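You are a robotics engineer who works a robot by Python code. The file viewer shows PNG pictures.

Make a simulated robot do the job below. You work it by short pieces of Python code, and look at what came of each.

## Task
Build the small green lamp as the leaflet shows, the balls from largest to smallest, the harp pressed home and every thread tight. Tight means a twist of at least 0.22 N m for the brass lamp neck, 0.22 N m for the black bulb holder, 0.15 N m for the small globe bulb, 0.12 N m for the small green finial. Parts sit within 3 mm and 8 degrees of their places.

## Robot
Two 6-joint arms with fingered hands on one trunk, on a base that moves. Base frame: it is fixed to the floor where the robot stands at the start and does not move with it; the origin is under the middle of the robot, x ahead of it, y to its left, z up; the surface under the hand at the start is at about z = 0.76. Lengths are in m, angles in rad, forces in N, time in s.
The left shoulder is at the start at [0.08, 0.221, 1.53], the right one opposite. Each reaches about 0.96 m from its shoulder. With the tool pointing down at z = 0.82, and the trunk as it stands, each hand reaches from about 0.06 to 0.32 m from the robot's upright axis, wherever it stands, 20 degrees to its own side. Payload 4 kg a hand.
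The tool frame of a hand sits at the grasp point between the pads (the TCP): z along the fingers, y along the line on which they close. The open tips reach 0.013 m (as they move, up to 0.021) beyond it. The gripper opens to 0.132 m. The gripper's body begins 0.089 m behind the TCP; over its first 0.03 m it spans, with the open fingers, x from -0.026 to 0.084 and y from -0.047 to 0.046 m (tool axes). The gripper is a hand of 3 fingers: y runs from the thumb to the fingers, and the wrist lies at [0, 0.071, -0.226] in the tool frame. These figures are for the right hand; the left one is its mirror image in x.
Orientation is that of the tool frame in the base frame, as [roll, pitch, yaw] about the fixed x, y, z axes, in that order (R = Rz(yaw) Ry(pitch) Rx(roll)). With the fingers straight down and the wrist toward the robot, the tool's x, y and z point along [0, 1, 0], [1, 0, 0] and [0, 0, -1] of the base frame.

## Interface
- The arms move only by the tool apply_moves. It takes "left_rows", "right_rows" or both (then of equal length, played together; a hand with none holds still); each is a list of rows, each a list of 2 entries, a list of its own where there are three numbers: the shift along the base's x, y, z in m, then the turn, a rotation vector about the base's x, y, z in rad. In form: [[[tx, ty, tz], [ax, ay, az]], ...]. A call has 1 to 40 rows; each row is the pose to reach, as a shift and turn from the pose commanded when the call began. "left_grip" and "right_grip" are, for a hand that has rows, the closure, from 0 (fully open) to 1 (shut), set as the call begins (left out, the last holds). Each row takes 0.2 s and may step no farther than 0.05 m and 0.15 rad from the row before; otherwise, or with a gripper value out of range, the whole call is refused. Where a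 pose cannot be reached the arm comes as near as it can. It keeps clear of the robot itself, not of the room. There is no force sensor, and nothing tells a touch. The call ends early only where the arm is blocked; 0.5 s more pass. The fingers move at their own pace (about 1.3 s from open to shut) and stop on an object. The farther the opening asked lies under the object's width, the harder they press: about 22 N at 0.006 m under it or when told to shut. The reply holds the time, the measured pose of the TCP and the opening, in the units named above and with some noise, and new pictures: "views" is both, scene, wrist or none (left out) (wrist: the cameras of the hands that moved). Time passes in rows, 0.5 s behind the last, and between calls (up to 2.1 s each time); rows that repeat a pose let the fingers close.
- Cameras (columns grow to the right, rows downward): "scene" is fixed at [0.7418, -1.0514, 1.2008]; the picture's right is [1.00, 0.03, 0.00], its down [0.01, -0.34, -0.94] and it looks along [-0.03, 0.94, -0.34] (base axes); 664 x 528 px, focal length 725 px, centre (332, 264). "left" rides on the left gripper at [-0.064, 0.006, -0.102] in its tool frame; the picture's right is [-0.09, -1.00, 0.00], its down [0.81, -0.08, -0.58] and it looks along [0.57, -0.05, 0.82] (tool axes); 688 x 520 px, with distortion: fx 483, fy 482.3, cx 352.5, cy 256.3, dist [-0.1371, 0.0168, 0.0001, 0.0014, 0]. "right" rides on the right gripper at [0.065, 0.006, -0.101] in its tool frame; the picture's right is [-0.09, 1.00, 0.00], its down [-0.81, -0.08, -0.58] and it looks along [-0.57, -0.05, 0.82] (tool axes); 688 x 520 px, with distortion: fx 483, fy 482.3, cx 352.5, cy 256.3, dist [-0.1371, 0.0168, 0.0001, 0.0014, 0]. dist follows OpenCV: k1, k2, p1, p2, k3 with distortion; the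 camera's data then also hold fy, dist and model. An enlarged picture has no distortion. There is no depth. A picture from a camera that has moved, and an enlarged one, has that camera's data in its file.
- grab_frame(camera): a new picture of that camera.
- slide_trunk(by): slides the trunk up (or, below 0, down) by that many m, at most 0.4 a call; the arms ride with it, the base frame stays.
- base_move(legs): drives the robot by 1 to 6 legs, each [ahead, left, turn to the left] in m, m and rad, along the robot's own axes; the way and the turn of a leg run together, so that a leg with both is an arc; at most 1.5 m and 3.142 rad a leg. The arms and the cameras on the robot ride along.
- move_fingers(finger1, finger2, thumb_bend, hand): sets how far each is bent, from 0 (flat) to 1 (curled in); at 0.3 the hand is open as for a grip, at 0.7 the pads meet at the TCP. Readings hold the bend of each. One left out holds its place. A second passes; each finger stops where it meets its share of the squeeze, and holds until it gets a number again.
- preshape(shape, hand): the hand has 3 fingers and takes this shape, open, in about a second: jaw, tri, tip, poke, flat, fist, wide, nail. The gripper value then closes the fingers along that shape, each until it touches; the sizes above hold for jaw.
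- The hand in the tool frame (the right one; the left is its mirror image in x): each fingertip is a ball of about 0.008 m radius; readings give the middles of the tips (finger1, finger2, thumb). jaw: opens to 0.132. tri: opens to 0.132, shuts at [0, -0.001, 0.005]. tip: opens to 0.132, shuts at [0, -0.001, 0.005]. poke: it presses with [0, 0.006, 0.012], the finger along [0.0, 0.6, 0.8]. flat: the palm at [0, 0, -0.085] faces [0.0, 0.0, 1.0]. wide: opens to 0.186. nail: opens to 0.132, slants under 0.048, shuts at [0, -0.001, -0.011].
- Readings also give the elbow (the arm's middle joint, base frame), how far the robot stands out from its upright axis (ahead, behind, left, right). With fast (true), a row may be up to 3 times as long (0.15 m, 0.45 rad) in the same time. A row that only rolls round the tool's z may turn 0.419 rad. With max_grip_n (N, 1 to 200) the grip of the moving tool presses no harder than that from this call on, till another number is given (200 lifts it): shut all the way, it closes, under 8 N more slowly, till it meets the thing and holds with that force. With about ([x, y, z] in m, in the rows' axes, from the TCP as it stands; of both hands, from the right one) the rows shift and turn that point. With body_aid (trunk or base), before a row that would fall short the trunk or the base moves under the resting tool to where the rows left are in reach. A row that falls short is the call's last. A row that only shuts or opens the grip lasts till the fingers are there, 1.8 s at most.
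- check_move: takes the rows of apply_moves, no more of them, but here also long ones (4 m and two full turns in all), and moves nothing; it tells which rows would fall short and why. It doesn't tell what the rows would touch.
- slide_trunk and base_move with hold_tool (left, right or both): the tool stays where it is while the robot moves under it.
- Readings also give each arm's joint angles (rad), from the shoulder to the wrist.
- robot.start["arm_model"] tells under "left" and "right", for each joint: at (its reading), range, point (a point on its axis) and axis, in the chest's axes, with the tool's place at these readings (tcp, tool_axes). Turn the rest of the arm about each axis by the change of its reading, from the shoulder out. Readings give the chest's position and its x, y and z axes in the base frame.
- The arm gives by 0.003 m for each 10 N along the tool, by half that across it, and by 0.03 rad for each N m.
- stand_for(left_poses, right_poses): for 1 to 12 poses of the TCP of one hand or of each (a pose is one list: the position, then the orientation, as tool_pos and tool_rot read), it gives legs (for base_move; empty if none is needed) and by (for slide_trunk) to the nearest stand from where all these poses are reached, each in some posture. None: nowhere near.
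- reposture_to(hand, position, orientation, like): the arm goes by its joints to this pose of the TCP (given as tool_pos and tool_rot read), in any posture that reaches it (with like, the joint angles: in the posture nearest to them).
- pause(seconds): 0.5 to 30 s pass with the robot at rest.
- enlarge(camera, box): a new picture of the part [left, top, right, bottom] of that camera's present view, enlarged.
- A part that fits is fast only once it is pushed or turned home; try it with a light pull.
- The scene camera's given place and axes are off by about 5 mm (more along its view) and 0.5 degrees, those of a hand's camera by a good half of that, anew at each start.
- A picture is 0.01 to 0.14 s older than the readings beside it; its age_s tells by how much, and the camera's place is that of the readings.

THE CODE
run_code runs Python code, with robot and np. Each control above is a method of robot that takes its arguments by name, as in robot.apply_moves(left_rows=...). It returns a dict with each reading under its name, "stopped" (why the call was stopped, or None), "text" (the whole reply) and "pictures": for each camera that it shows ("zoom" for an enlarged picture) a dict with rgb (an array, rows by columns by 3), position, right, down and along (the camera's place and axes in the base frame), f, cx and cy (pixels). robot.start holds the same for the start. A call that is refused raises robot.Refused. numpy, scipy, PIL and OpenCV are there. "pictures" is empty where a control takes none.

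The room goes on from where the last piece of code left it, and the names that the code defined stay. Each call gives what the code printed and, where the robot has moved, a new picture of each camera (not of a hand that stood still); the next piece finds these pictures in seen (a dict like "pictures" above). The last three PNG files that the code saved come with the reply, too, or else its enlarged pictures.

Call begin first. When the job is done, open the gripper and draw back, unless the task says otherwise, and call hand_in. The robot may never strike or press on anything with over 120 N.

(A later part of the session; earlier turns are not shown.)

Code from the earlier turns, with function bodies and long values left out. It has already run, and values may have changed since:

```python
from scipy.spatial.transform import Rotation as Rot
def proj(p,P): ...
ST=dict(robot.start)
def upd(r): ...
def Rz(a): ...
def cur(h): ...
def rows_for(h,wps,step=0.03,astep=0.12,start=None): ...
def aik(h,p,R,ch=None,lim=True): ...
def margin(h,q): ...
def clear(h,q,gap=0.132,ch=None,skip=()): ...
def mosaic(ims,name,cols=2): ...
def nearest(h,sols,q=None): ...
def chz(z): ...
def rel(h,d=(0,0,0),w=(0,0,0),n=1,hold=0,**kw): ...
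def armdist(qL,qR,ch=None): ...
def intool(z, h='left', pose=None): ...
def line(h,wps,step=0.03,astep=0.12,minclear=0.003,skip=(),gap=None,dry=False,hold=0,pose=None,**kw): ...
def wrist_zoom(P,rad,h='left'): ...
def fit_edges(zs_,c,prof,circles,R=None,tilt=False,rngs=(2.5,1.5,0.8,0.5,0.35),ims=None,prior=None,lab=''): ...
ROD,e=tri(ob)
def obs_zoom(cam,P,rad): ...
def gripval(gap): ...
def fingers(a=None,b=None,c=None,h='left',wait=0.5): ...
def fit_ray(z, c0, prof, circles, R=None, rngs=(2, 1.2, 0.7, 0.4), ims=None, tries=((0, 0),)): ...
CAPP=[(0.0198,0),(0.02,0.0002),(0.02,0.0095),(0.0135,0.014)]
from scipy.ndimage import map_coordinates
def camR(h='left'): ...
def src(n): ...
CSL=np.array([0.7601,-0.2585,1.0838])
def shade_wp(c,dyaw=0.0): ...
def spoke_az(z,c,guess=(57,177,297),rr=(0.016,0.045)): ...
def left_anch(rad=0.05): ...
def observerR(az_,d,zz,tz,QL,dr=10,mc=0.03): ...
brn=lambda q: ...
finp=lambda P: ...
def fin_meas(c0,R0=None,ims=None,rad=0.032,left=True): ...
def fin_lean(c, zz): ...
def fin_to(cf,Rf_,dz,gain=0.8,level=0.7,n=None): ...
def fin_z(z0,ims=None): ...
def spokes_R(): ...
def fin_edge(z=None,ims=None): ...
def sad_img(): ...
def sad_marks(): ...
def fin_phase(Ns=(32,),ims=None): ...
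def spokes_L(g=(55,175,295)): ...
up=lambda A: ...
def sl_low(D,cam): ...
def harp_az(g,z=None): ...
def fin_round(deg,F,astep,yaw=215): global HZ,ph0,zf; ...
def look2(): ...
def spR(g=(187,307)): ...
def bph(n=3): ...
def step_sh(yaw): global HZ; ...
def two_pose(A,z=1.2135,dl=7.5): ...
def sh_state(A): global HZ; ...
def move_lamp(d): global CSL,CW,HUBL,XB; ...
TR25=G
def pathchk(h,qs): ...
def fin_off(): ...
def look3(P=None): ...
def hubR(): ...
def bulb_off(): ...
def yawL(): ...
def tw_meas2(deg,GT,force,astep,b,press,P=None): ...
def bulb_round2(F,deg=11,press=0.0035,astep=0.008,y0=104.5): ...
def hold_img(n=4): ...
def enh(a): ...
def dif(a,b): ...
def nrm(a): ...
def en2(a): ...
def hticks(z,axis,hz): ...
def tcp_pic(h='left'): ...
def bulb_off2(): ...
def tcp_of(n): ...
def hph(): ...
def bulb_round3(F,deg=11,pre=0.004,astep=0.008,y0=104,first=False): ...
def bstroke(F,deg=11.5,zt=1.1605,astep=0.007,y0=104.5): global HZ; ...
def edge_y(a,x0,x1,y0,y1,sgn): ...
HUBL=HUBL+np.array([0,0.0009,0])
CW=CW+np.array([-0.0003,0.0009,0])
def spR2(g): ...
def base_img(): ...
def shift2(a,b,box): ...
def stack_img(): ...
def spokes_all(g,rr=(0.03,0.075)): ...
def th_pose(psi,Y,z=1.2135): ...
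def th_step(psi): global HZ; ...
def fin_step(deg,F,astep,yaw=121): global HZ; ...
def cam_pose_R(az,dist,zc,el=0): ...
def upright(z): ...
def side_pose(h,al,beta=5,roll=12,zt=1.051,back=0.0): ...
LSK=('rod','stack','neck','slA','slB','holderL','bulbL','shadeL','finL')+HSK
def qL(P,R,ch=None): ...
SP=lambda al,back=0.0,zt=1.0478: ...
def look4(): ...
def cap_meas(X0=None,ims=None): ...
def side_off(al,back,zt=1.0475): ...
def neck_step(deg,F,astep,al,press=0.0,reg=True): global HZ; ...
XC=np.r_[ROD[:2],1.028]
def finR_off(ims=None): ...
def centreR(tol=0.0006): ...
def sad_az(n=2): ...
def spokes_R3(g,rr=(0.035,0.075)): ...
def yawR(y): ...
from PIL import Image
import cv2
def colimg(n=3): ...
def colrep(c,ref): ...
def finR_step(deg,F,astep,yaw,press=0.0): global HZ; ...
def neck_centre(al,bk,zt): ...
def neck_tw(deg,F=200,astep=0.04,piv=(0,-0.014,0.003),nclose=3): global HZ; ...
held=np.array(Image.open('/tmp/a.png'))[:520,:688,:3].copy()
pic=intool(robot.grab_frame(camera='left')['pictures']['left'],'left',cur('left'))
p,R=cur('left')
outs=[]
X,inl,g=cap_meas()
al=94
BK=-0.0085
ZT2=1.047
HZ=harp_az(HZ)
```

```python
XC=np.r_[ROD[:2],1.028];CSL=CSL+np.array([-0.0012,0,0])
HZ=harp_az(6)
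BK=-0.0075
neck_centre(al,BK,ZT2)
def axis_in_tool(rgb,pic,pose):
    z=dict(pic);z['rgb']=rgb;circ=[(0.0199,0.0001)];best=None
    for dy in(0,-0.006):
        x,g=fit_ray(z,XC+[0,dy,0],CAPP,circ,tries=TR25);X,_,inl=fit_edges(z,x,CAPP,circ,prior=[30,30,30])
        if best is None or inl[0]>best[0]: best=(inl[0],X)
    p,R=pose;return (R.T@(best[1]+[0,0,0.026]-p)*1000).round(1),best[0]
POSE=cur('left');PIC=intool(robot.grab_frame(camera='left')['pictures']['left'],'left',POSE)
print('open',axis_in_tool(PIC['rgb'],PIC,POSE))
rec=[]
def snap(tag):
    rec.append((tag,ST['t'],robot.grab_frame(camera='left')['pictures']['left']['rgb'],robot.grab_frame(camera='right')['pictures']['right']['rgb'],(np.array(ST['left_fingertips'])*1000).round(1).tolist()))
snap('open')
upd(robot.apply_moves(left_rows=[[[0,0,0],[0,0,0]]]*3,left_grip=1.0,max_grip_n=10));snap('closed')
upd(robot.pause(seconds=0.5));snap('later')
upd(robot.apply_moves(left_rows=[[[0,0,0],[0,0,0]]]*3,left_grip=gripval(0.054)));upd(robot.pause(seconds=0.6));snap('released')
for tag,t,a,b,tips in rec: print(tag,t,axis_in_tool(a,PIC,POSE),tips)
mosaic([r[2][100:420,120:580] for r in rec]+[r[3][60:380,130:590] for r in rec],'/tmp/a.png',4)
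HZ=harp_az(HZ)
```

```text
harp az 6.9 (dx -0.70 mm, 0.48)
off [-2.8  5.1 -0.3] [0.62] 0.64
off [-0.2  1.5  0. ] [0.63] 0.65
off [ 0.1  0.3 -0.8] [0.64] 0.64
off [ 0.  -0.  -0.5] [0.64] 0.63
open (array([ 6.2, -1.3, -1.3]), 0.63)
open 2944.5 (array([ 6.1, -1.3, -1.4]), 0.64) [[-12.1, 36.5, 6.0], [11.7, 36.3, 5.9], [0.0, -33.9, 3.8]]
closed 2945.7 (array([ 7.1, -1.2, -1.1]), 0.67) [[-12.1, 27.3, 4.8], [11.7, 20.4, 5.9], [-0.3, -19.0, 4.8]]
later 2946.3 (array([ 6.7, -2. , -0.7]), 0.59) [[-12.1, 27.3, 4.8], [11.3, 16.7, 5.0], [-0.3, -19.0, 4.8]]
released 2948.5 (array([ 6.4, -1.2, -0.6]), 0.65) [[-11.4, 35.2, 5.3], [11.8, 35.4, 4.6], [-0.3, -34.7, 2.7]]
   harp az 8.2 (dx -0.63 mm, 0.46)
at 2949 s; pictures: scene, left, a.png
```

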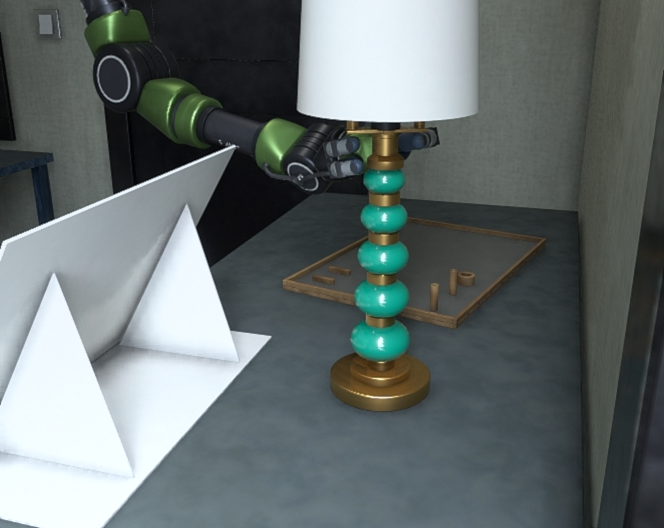

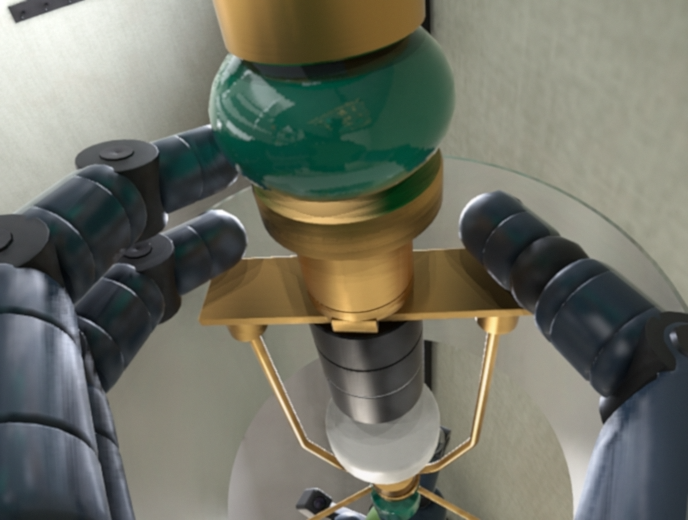

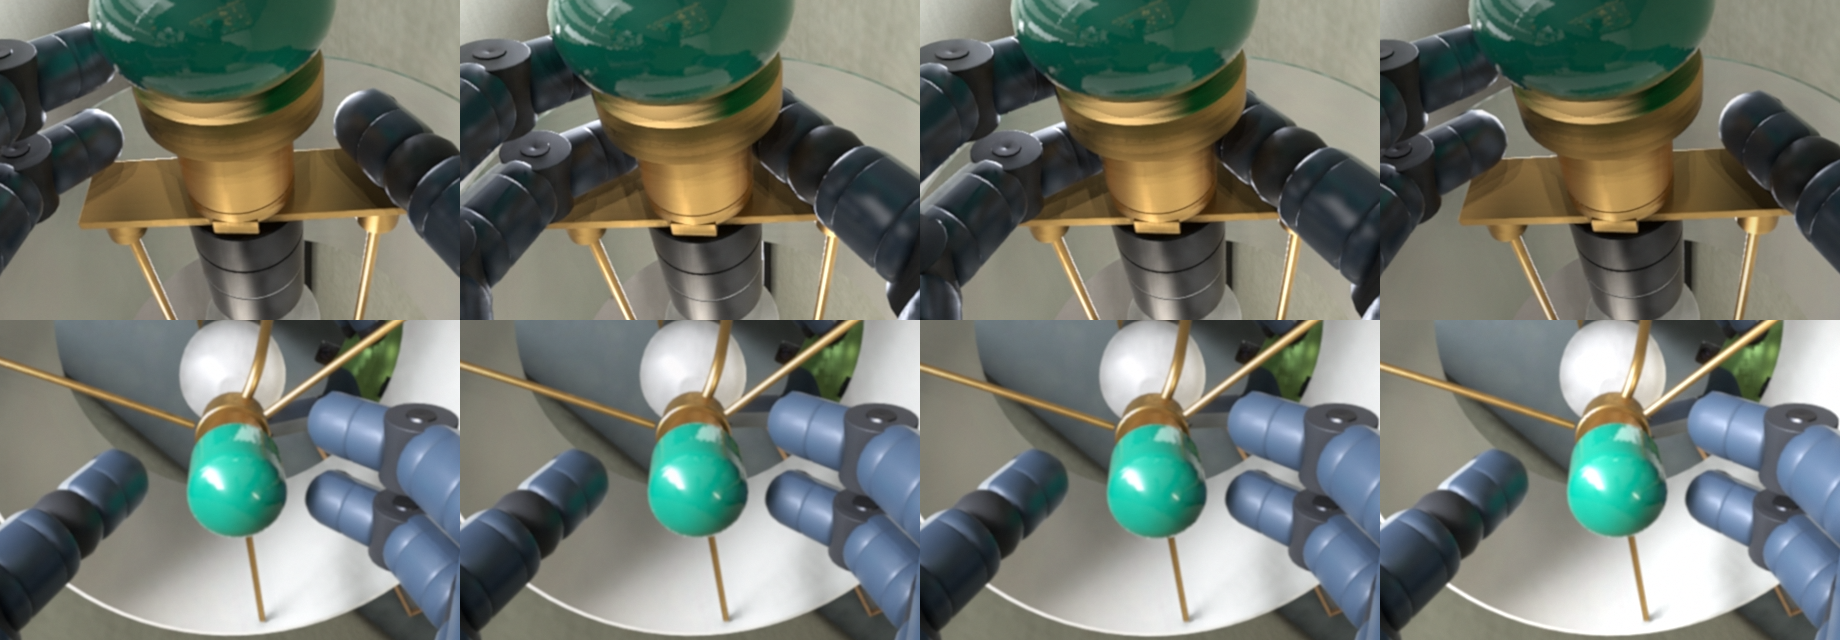

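```python
def neck_set(al,bk,zt=ZT2):
    p,R1=cur('left');P,R=SP(al,bk,zt);w=Rot.from_matrix(R@R1.T).as_rotvec();n=max(1,int(np.ceil(np.linalg.norm(w)/0.1)))
    rel('left',w=w,n=n,hold=1,about=(np.r_[ROD[:2],p[2]]-p).tolist());neck_centre(al,bk,zt)
def neck_tw(deg,F,astep=0.04,piv=(0,-0.012,0.0),nclose=3,guess=None):
    global HZ,rec
    b0=base_img();h0=HZ;rec=[]
    POSE=cur('left');PIC=intool(robot.grab_frame(camera='left')['pictures']['left'],'left',POSE);R1=POSE[1];n=max(2,int(np.ceil(np.radians(abs(deg))/astep)))
    snap('open')
    upd(robot.apply_moves(left_rows=[[[0,0,0],[0,0,0]]]*nclose,left_grip=1.0,max_grip_n=F));snap('closed')
    rows=[[[0,0,0],[0,0,-np.radians(deg)*i/n]] for i in range(1,n+1)]
    r=upd(robot.apply_moves(left_rows=rows,about=(R1@np.array(piv)).tolist(),views='wrist'));snap('twisted')
    z=r['pictures']['left'];A=np.array([z['right'],z['down'],z['along']]).T
    upd(robot.apply_moves(left_rows=[[[0,0,0],[0,0,0]]]*3,left_grip=gripval(0.054)));upd(robot.pause(seconds=0.6));B,_=camR('left');snap('released')
    w=Rot.from_matrix(B@A.T).as_rotvec();T=-w[2]/0.03;print('spring',w.round(4),'-> %.2f'%T)
    for tag,t,a,b,tips in rec:
        try: print(tag,t,axis_in_tool(a,PIC,POSE),tips)
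        except Exception as e: print(tag,'ERR',tips)
    mosaic([r[2][100:420,120:580] for r in rec]+[r[3][60:380,130:590] for r in rec],'/tmp/a.png',4)
    HZ=harp_az(HZ if guess is None else guess);print('harp CW %.1f base px'%(h0-HZ),shift2(b0,base_img(),(60,300,600,528)));return T
neck_set(96,-0.0085)
neck_tw(14,12,piv=(0,-0.006,-0.001))
```

```text
off [ 0.  -1.1  0.2] [0.61] 0.62
off [-0.2 -1.2  0. ] [0.65] 0.63
off [ 0.   0.4 -0.3] [0.62] 0.6
spring [-0.0016 -0.0026 -0.0021] -> 0.07
open 2951.1 (array([ 6.8, -1.4, -2.3]), 0.66) [[-11.4, 35.2, 5.3], [11.8, 35.4, 4.6], [-0.3, -34.7, 2.7]]
closed 2953.3 (array([-0.1, -0.3, -3.2]), 0.56) [[-11.8, 20.9, 5.2], [11.9, 15.5, 4.7], [-0.4, -16.6, 3.0]]
twisted 2955.3 (array([ 2. ,  0. , -0.1]), 0.56) [[-11.8, 20.9, 5.2], [12.4, 14.3, 3.5], [0.6, -14.8, 3.1]]
released 2957.7 (array([ 7.6, -0.9, -1.3]), 0.65) [[-11.2, 34.8, 4.2], [11.8, 34.5, 5.8], [0.1, -36.4, 3.9]]
   harp az 14.5 (dx -0.55 mm, 0.48)
harp CW -6.3 base px [ 0.86 -2.65]
at 2958 s; pictures: scene, left, a.png
```

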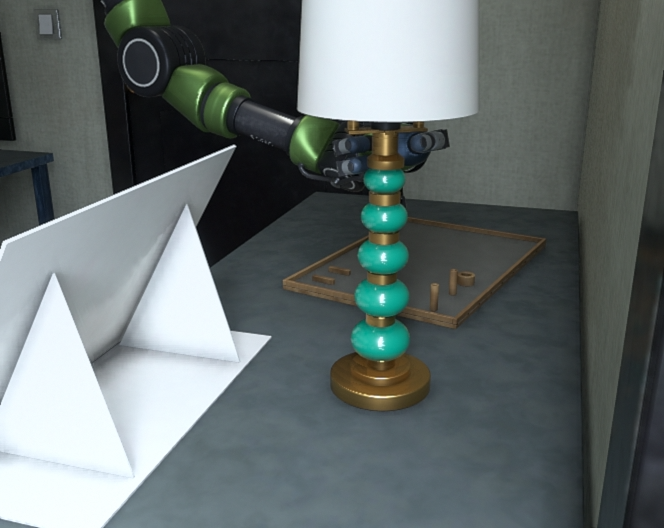

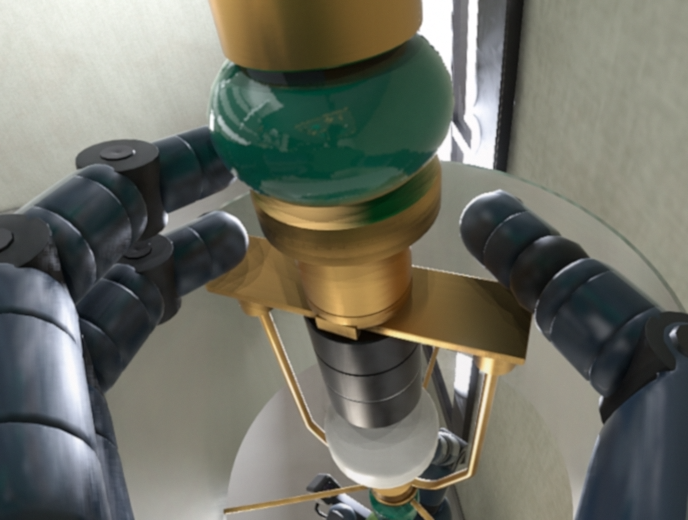

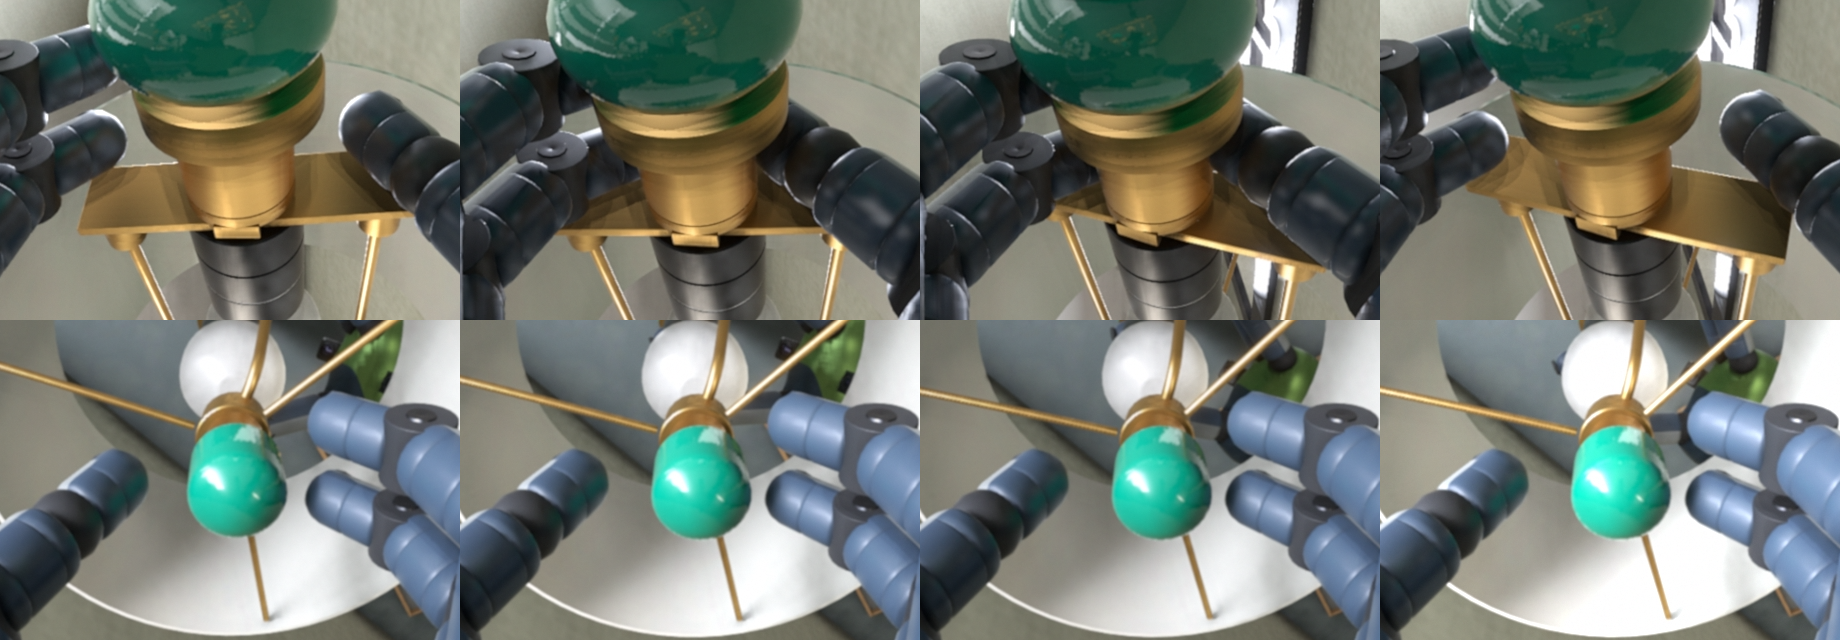

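```python
neck_set(94,-0.0065)
def sz(): return obs_zoom('scene',np.r_[ROD[:2],1.047],0.04)['rgb']
a0=sz()
upd(robot.apply_moves(left_rows=[[[0,0,0],[0,0,0]]]*5,left_grip=1.0,max_grip_n=12));a1=sz();t1=ST['left_fingertips']
upd(robot.pause(seconds=0.8));a2=sz();t2=ST['left_fingertips'];w2=wrist_zoom(XC+[0,0,0.02],0.04)['rgb'][:, 12:676]
upd(robot.apply_moves(left_rows=[[[0,0,0],[0,0,0]]]*3,left_grip=gripval(0.054)));upd(robot.pause(seconds=0.6))
print(t1,t2);mosaic([a0,a1,a2,w2],'/tmp/a.png',2);HZ=harp_az(HZ)
```

```text
off [0.5 1.8 0.7] [0.63] 0.63
off [-0.5  0.9  0.2] [0.65] 0.62
off [-0.1  0.1 -0. ] [0.62] 0.63
[[-0.012, 0.0234, 0.005], [0.0116, 0.017, 0.0041], [0.0008, -0.0179, 0.0029]] [[-0.012, 0.0234, 0.005], [0.0116, 0.017, 0.0041], [0.0008, -0.0179, 0.0029]]
   harp az 25.9 (dx -0.78 mm, 0.42)
at 2966 s; pictures: scene, left, a.png
```

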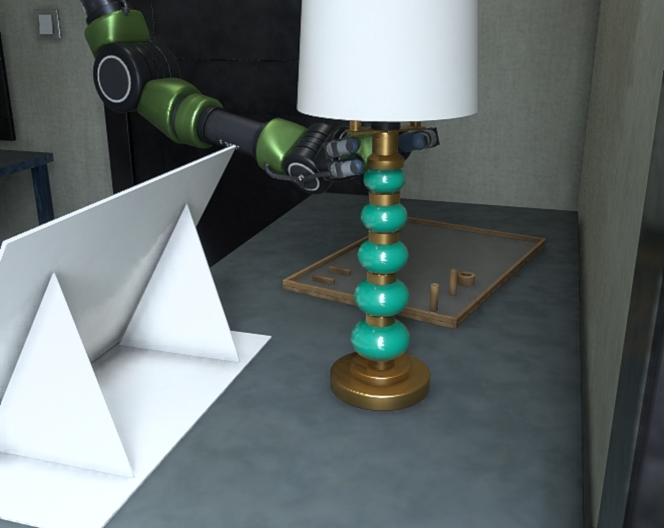

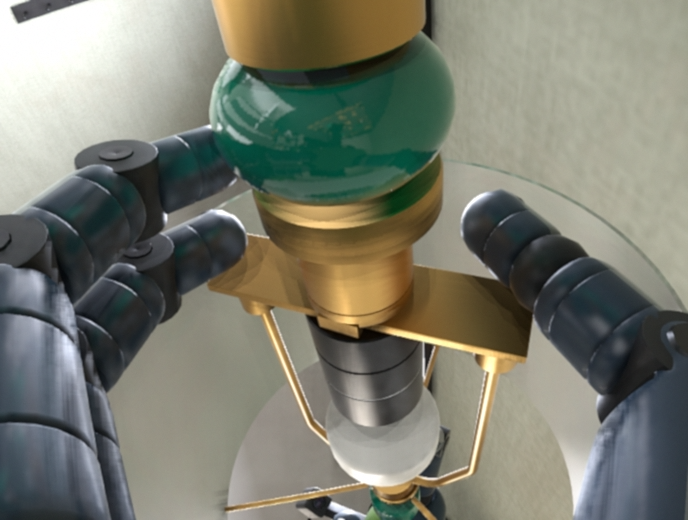

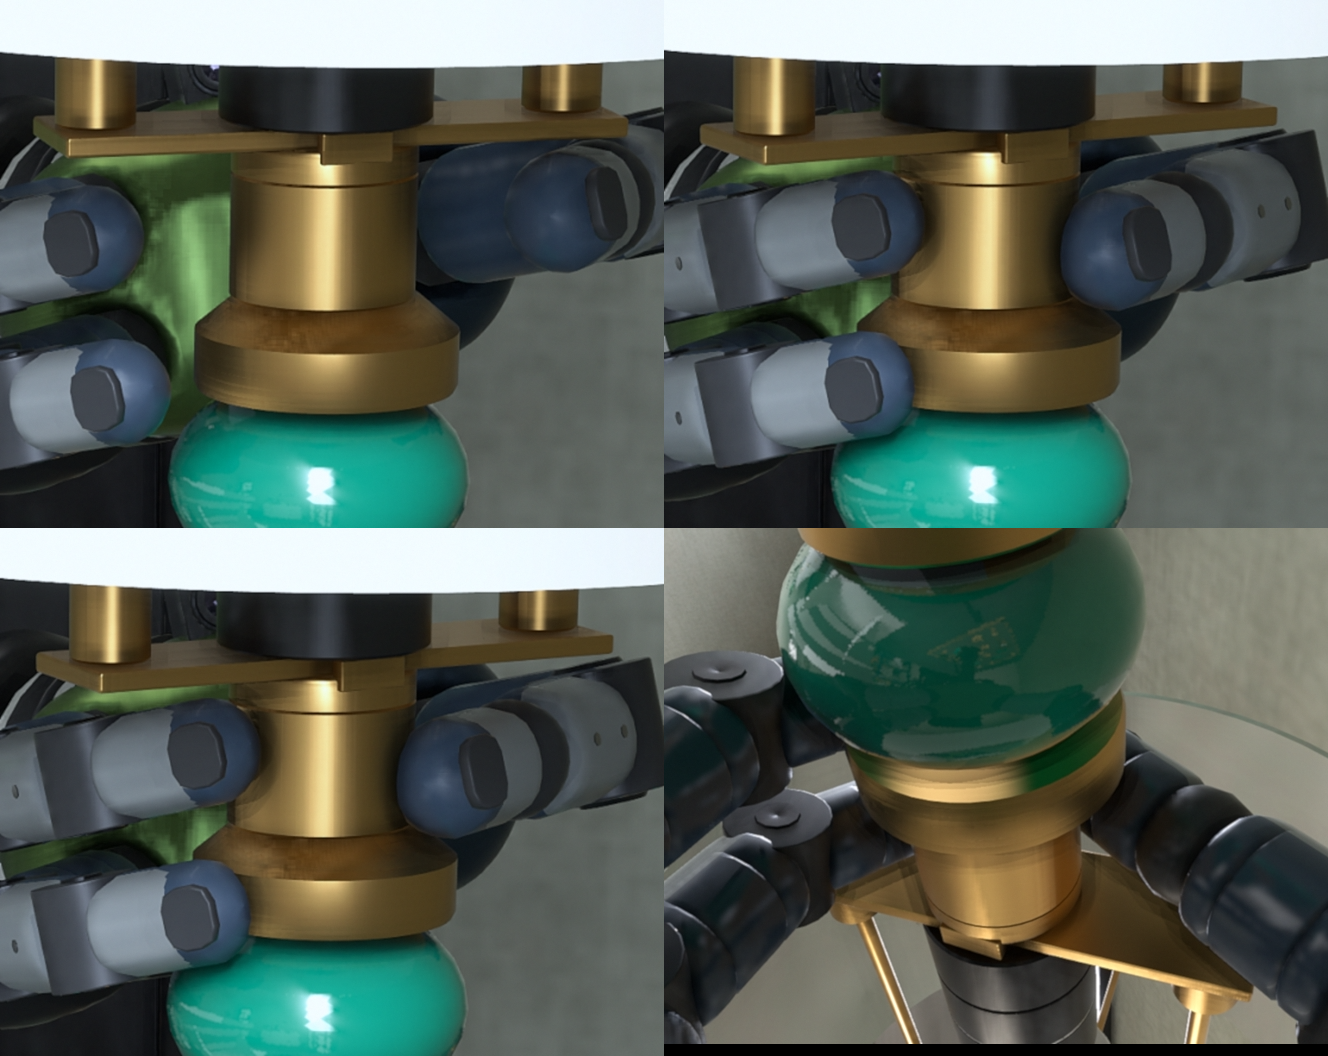

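```python
for a in (50,55,60,65,70,100,105,110,115):
    try:
        print(a,end=' ');line('left',[SP(x,-0.0045,ZT2) for x in np.linspace(94,a,5)[1:]],skip=LSK,dry=True)
    except AssertionError as e: print('fail',str(e)[:80])
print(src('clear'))
```

```text
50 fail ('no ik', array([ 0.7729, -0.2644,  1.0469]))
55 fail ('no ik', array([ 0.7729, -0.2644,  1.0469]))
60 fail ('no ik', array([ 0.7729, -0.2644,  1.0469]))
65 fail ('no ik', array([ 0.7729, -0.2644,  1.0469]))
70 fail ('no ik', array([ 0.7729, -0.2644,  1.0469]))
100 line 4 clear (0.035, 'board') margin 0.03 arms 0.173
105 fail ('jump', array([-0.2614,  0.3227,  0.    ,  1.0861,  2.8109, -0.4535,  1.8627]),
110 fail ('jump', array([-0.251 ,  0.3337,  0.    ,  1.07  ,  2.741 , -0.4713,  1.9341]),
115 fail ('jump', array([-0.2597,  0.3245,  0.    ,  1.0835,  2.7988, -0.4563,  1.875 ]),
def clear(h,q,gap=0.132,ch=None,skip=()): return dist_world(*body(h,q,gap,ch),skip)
at 2966 s; pictures: none, as the robot has not moved
```

```python
pr,Rr=cur('right')
for zt_ in (1.428,1.40,1.37,1.34,1.30):
    ch=chz(zt_);o=[]
    for a in (45,50,55,60,65,70,80,90,95,100,105,110):
        s=[q for q in aik('left',*SP(a,-0.0045,ZT2),ch=ch) if q[5]<0]
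        o.append('%d:%s'%(a,'--' if not s else '%.2f/%.3f'%(margin('left',s[0]),clear('left',s[0],0.054,ch,skip=LSK)[0])))
    s=aik('right',pr,Rr,ch=ch);print(zt_,' '.join(o),'| R',[ (round(margin('right',q),2),clear('right',q,0.046,ch,skip=LSK)) for q in s])
```

```text
1.428 45:-- 50:-- 55:-- 60:-- 65:-- 70:-- 80:0.57/0.089 90:0.40/0.067 95:0.25/0.053 100:0.03/0.035 105:-- 110:-- | R [(np.float64(0.13), (0.167, 'wall')), (np.float64(0.13), (0.167, 'wall'))]
1.4 45:-- 50:-- 55:-- 60:-- 65:-- 70:0.49/0.103 80:0.50/0.090 90:0.50/0.067 95:0.35/0.053 100:0.10/0.035 105:-- 110:0.07/-0.002 | R [(np.float64(0.1), (0.163, 'board')), (np.float64(0.1), (0.163, 'board'))]
1.37 45:-- 50:-- 55:-- 60:-- 65:0.38/0.107 70:0.34/0.103 80:0.37/0.091 90:0.51/0.068 95:0.49/0.053 100:0.22/0.035 105:-- 110:0.19/-0.002 | R [(np.float64(0.07), (0.151, 'board')), (np.float64(0.07), (0.151, 'board'))]
1.34 45:-- 50:-- 55:-- 60:0.29/0.109 65:0.24/0.107 70:0.22/0.103 80:0.23/0.091 90:0.33/0.068 95:0.46/0.053 100:0.43/0.035 105:-- 110:0.42/-0.002 | R [(np.float64(0.05), (0.141, 'board')), (np.float64(0.05), (0.141, 'board'))]
1.3 45:-- 50:-- 55:0.18/0.111 60:0.12/0.109 65:0.08/0.107 70:0.06/0.102 80:0.03/0.091 90:0.05/0.068 95:0.07/0.053 100:0.16/0.035 105:0.12/0.016 110:0.99/-0.002 | R [(np.float64(0.02), (0.131, 'board')), (np.float64(0.02), (0.131, 'board'))]
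at 2966 s; pictures: none, as the robot has not moved
```

```python
line('left',[SP(88,0.03,1.045)],step=0.012,skip=LSK,hold=1)
for zt_ in (1.38,1.33):
    ch=chz(zt_);qrr=nearest('right',aik('right',*cur('right'),ch=ch),np.array(ST['right_joint angles']));qll=nearest('left',aik('left',*cur('left'),ch=ch),np.array(ST['left_joint angles']))
    print(zt_,qrr.round(2),margin('right',qrr),clear('right',qrr,0.046,ch,skip=('finL','rod','harp','shadeL')),qll.round(2),margin('left',qll),clear('left',qll,0.054,ch,skip=LSK),armdist(qll,qrr))
r=upd(robot.slide_trunk(by=-0.05,hold_tool='both'));print(r['stopped'],ST['chest position'],ST['left_tool_pos'],ST['right_tool_pos'],ST['right_tool_rot'])
```

```text
line 3 clear (0.072, 'board') margin 0.37 arms 0.175
1.38 [-0.32  1.08  0.    1.33 -0.62 -1.92 -2.5 ] 0.08282529898407254 (0.037, 'harpB2') [-0.13  0.34  0.    1.18  2.18 -0.57  2.55] 0.45655581956476166 (0.101, 'board') 0.1782808518094224
1.33 [-0.32  1.18  0.    1.28 -0.63 -1.97 -2.53] 0.038960890826912786 (0.037, 'harpB2') [-0.13  0.32  0.    1.35  1.95 -0.49  2.81] 0.19131636351471482 (0.101, 'board') 0.17828806040621573
None [0.1175, 0.0022, 1.3798] [0.7729, -0.2292, 1.038] [0.7725, -0.2686, 1.2426] [3.141, -0.001, -2.551]
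at 2969 s; pictures: scene, left
```

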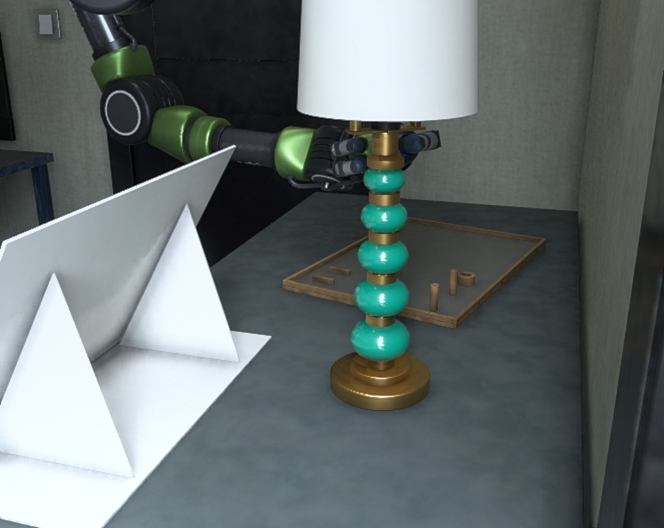

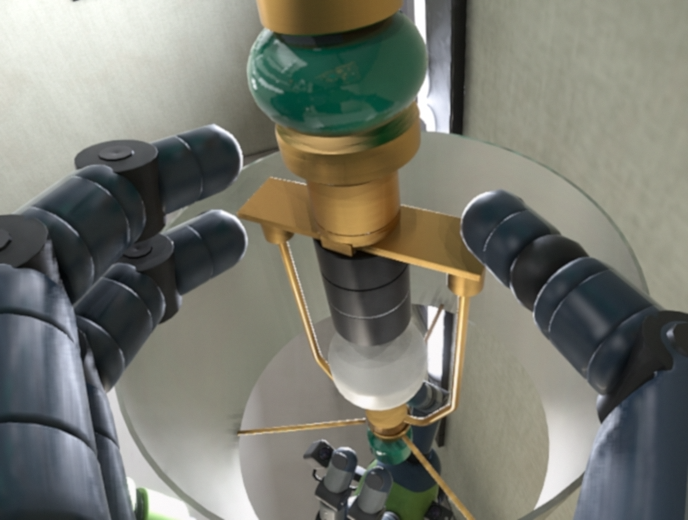

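```python
r=upd(robot.slide_trunk(by=-0.045,hold_tool='both'));print(r['stopped'],ST['chest position'],ST['left_tool_pos'],ST['right_tool_pos'],ST['right_tool_rot'],ST['left_joint angles'],ST['right_joint angles'])
finR_off()
for a in (56,58,60,62,65,70):
    try:
        print(a,end=' ');line('left',[SP(x,-0.0045,ZT2) for x in np.linspace(88,a,5)],skip=LSK,dry=True)
    except AssertionError as e: print('fail',str(e)[:80])
p0,R0_=cur('left');rows=rows_for('left',[SP(x,-0.0045,ZT2) for x in (88,75,62,58)],0.03,0.12,start=(p0,R0_))
print(robot.check_move(left_rows=[[list(map(float,d)),list(map(float,w))] for d,w in rows])['text'][:500])
```

```text
None [0.119, 0.002, 1.3355] [0.7731, -0.2289, 1.0387] [0.773, -0.2684, 1.2429] [3.141, -0.001, -2.551] [-0.127, 0.318, 0.0, 1.358, 1.95, -0.497, 2.806] [-0.323, 1.169, 0.0, 1.312, -0.639, -1.977, -2.534]
finial [ 0.7716 -0.2644  1.2114] in tool [-1.1  4.1 31.5] [0.97]
56 line 10 clear (0.072, 'board') margin 0.19 arms 0.171
58 line 10 clear (0.072, 'board') margin 0.19 arms 0.171
60 line 10 clear (0.072, 'board') margin 0.19 arms 0.171
62 line 6 clear (0.072, 'board') margin 0.19 arms 0.171
65 line 6 clear (0.072, 'board') margin 0.20 arms 0.171
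70 line 6 clear (0.072, 'board') margin 0.19 arms 0.172
every row is in reach
left fingertips at the last pose, as now bent (base frame): [[0.742, -0.255, 1.029], [0.74, -0.249, 1.052], [0.802, -0.285, 1.055]]
at 2970 s; pictures: scene, 6644_zoom.png
```

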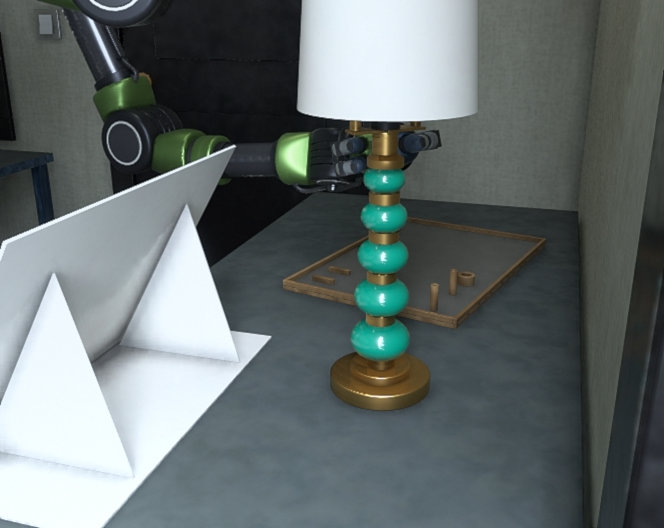

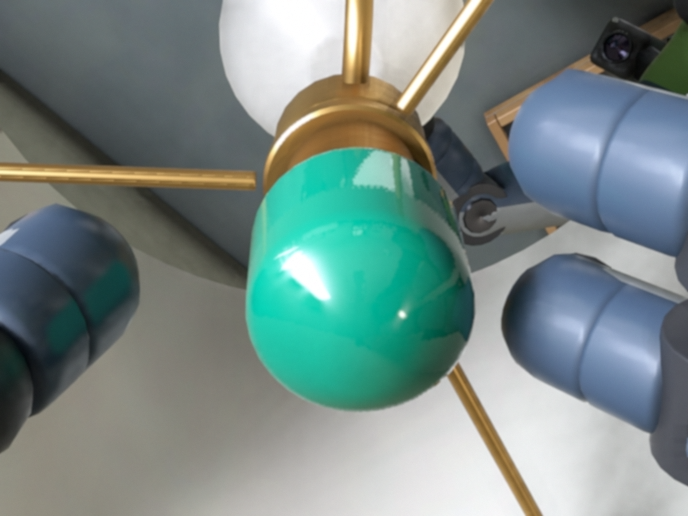

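```python
fingers(0.53,0.53,0.53,h='right')
line('left',[SP(93,0.01,1.0455),SP(93,-0.0058,ZT2)],step=0.012,skip=LSK,hold=1)
neck_centre(93,-0.0058,ZT2)
neck_tw(20,12,piv=(0,-0.001,0.0),guess=10)
```

```text
tips [[12.4, 35.3, 4.9], [-12.0, 36.1, 5.3], [-0.2, -37.1, 3.4]] [0.54, 0.53, 0.53]
line 4 clear (0.06, 'board') margin 0.27 arms 0.173
off [-2.4  2.9 -0.7] [0.64] 0.6
off [-0.9  0.3 -1. ] [0.68] 0.61
off [-0.  -0.8  0.6] [0.67] 0.56
off [-0.2  0.2  1. ] [0.63] 0.58
spring [-0.0012 -0.0111 -0.0032] -> 0.11
open 2975.3 (array([ 7. , -1.9, -0. ]), 0.67) [[-12.0, 34.5, 4.5], [12.1, 35.2, 5.1], [0.1, -36.4, 3.7]]
closed 2977.8 (array([ 8.5, -1.5, -1.2]), 0.59) [[-11.6, 22.1, 5.0], [12.0, 14.3, 6.6], [-0.2, -16.1, 4.0]]
twisted 2980.2 (array([ 9. , -0.4, -1.2]), 0.5) [[-12.0, 24.7, 5.9], [12.6, 15.9, 5.9], [0.1, -14.4, 2.4]]
released 2983.5 (array([ 7.5,  0.6, -0.4]), 0.63) [[-11.8, 35.0, 5.2], [12.2, 35.3, 5.2], [0.2, -35.9, 4.4]]
   harp az 19.7 (dx 0.16 mm, 0.24)
harp CW 6.2 base px [-9.66 -5.99]
at 2983 s; pictures: scene, right, left, a.png
```

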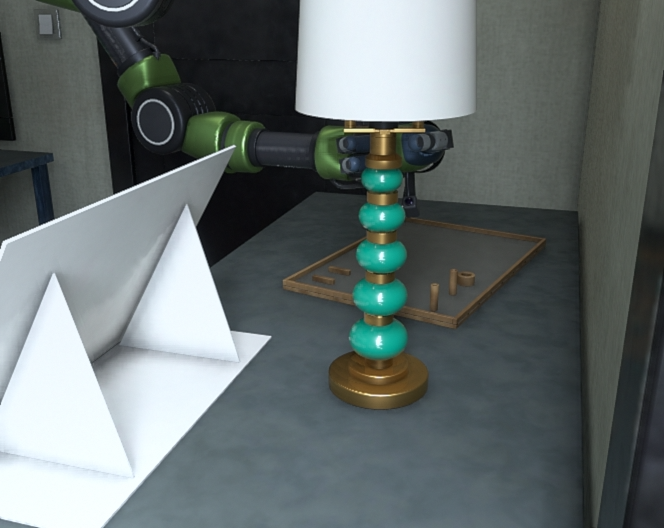

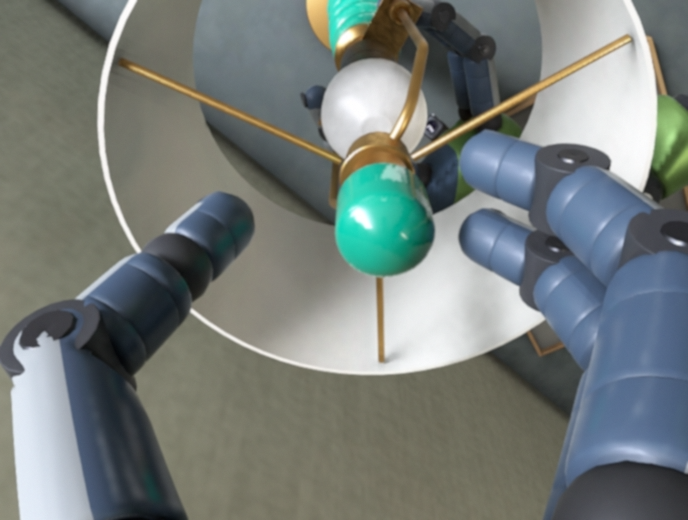

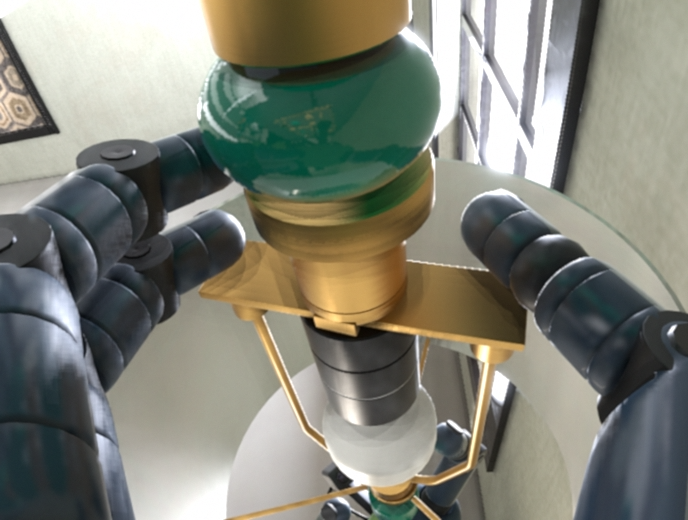

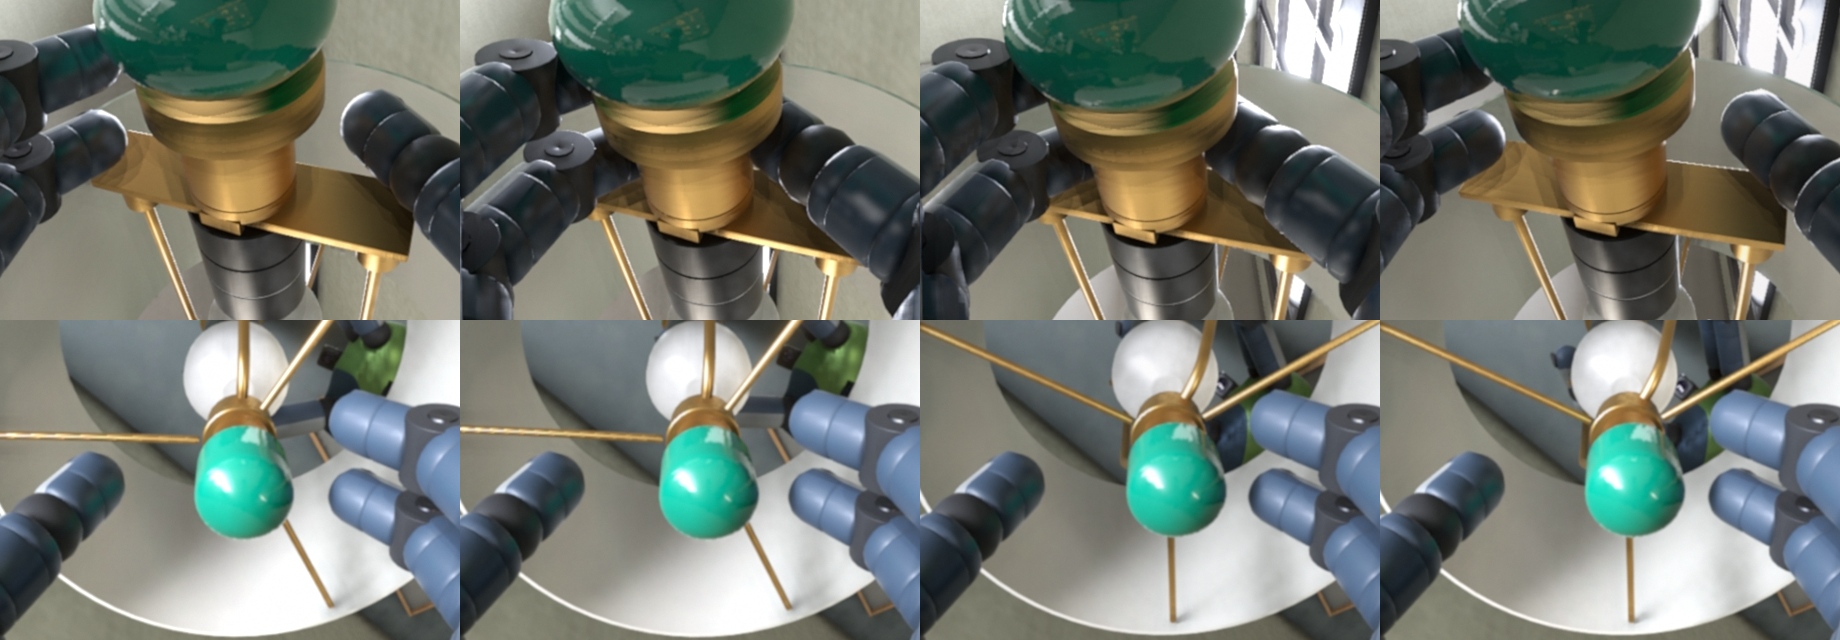

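```python
def harp_az(g,z=None,rng=12):
    z=z or obs_zoom('scene',np.r_[ROD[:2],1.068],0.04);a=cv2.GaussianBlur(np.sqrt(z['rgb'].astype(np.float32)),(0,0),0.8);y=a[...,0]-a[...,2]*0.8;gx=np.gradient(y,axis=1);best=None
    dus=np.arange(-26,26,0.5)
    for az_ in np.arange(g-rng,g+rng,0.1):
        Rr=Rz(np.radians(az_));P,_=sl_low([0.036,0.0058],Rr.T@(z['position']-CSL));uv=proj(z,CSL+P@Rr.T)-0.5;sg=np.sign(uv[:,0].reshape(2,16).mean(1).repeat(16)-uv[:,0])
        s=(map_coordinates(gx,[np.tile(uv[:,1],(len(dus),1)),uv[:,0][None]+dus[:,None]],order=1)*sg).mean(1);k=s.argmax()
        if best is None or s[k]>best[0]: best=(s[k],az_,dus[k]*0.8/z['f']*1000)
    print('   harp az %.1f (dx %.2f mm, %.2f)'%(best[1],best[2],best[0]));return best[1]
def relocate():
    global XC,CSL
    X,inl,g=cap_meas();Xf,_,i2=finR_off();d=((X-XC)+(Xf-HUBL))[:2]/2;print('cap',X,inl,'fin',Xf,'d',d);assert inl[0]>0.45 and np.linalg.norm(d)<0.008
    move_lamp(np.r_[d,0]);XC=np.r_[ROD[:2],1.028]
relocate();HZ=harp_az(2);print(spokes_R3(32))
```

```text
finial [ 0.7692 -0.2628  1.2105] in tool [-0.6  7.  30.8] [0.96]
cap [ 0.7695 -0.2612  1.0276] [0.64] fin [ 0.7692 -0.2628  1.2105] d [-0.0027  0.0037]
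   harp az -5.4 (dx -0.16 mm, 0.47)
   spokes R [30.5, 31.2, 32.6] 0.96
31.433333333333337
at 2983 s; pictures: 6694_zoom.png, 6696_zoom.png, 6699_zoom.png
```

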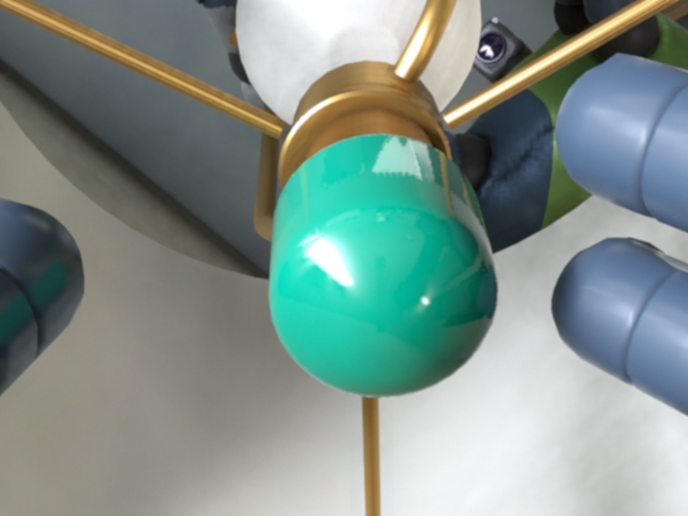

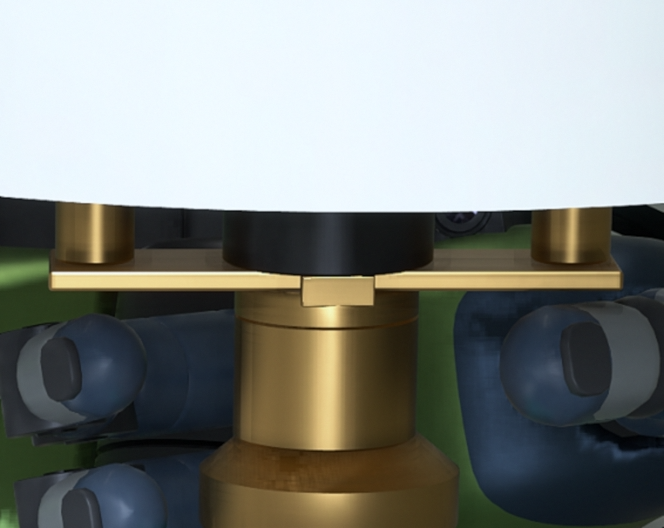

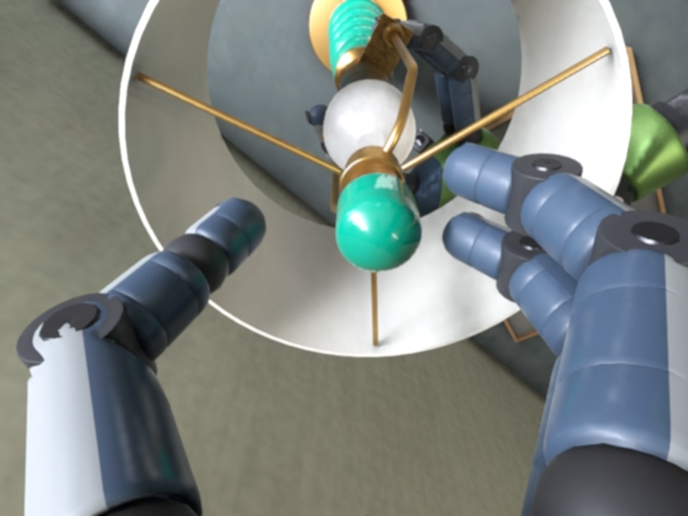

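```python
HZ=-0.5
neck_set(72,-0.0058)
s0=spokes_R3(31.5)
neck_tw(15,200,astep=0.035,piv=(0,-0.005,0.0))
s1=spokes_R3(30);relocate()
```

```text
off [-1.8  1.8 -0.3] [0.63] 0.66
off [ 0.2  0.4 -0.3] [0.64] 0.64
   spokes R [30.5, 31.2, 32.6] 0.94
spring [ 0.0003 -0.0036 -0.0049] -> 0.16
open 2985.0 (array([ 7.2, -1.5,  0.8]), 0.63) [[-11.8, 35.0, 5.2], [12.2, 35.3, 5.2], [0.2, -35.9, 4.4]]
closed 2987.1 (array([ 7.4, -1.3, -1.7]), 0.65) [[-11.7, 24.7, 5.0], [11.7, 16.6, 4.9], [0.8, -18.2, 3.2]]
twisted 2989.2 (array([ 8.4,  0.1, -3. ]), 0.59) [[-11.7, 24.7, 5.0], [12.0, 17.0, 4.9], [0.2, -17.2, 1.6]]
released 2991.5 (array([ 8.3, -0.1,  2.1]), 0.56) [[-12.0, 36.0, 4.7], [12.0, 35.5, 4.8], [0.2, -36.7, 4.3]]
   harp az -1.8 (dx 0.00 mm, 0.49)
harp CW 1.3 base px [-0.64 -0.21]
   spokes R [25.2, 26.0, 27.4] 0.91
finial [ 0.7682 -0.262   1.2109] in tool [-0.5  7.1 30.8] [0.99]
cap [ 0.7689 -0.2604  1.0277] [0.62] fin [ 0.7682 -0.262   1.2109] d [-0.0008  0.0007]
at 2991 s; pictures: scene, left, a.png
```

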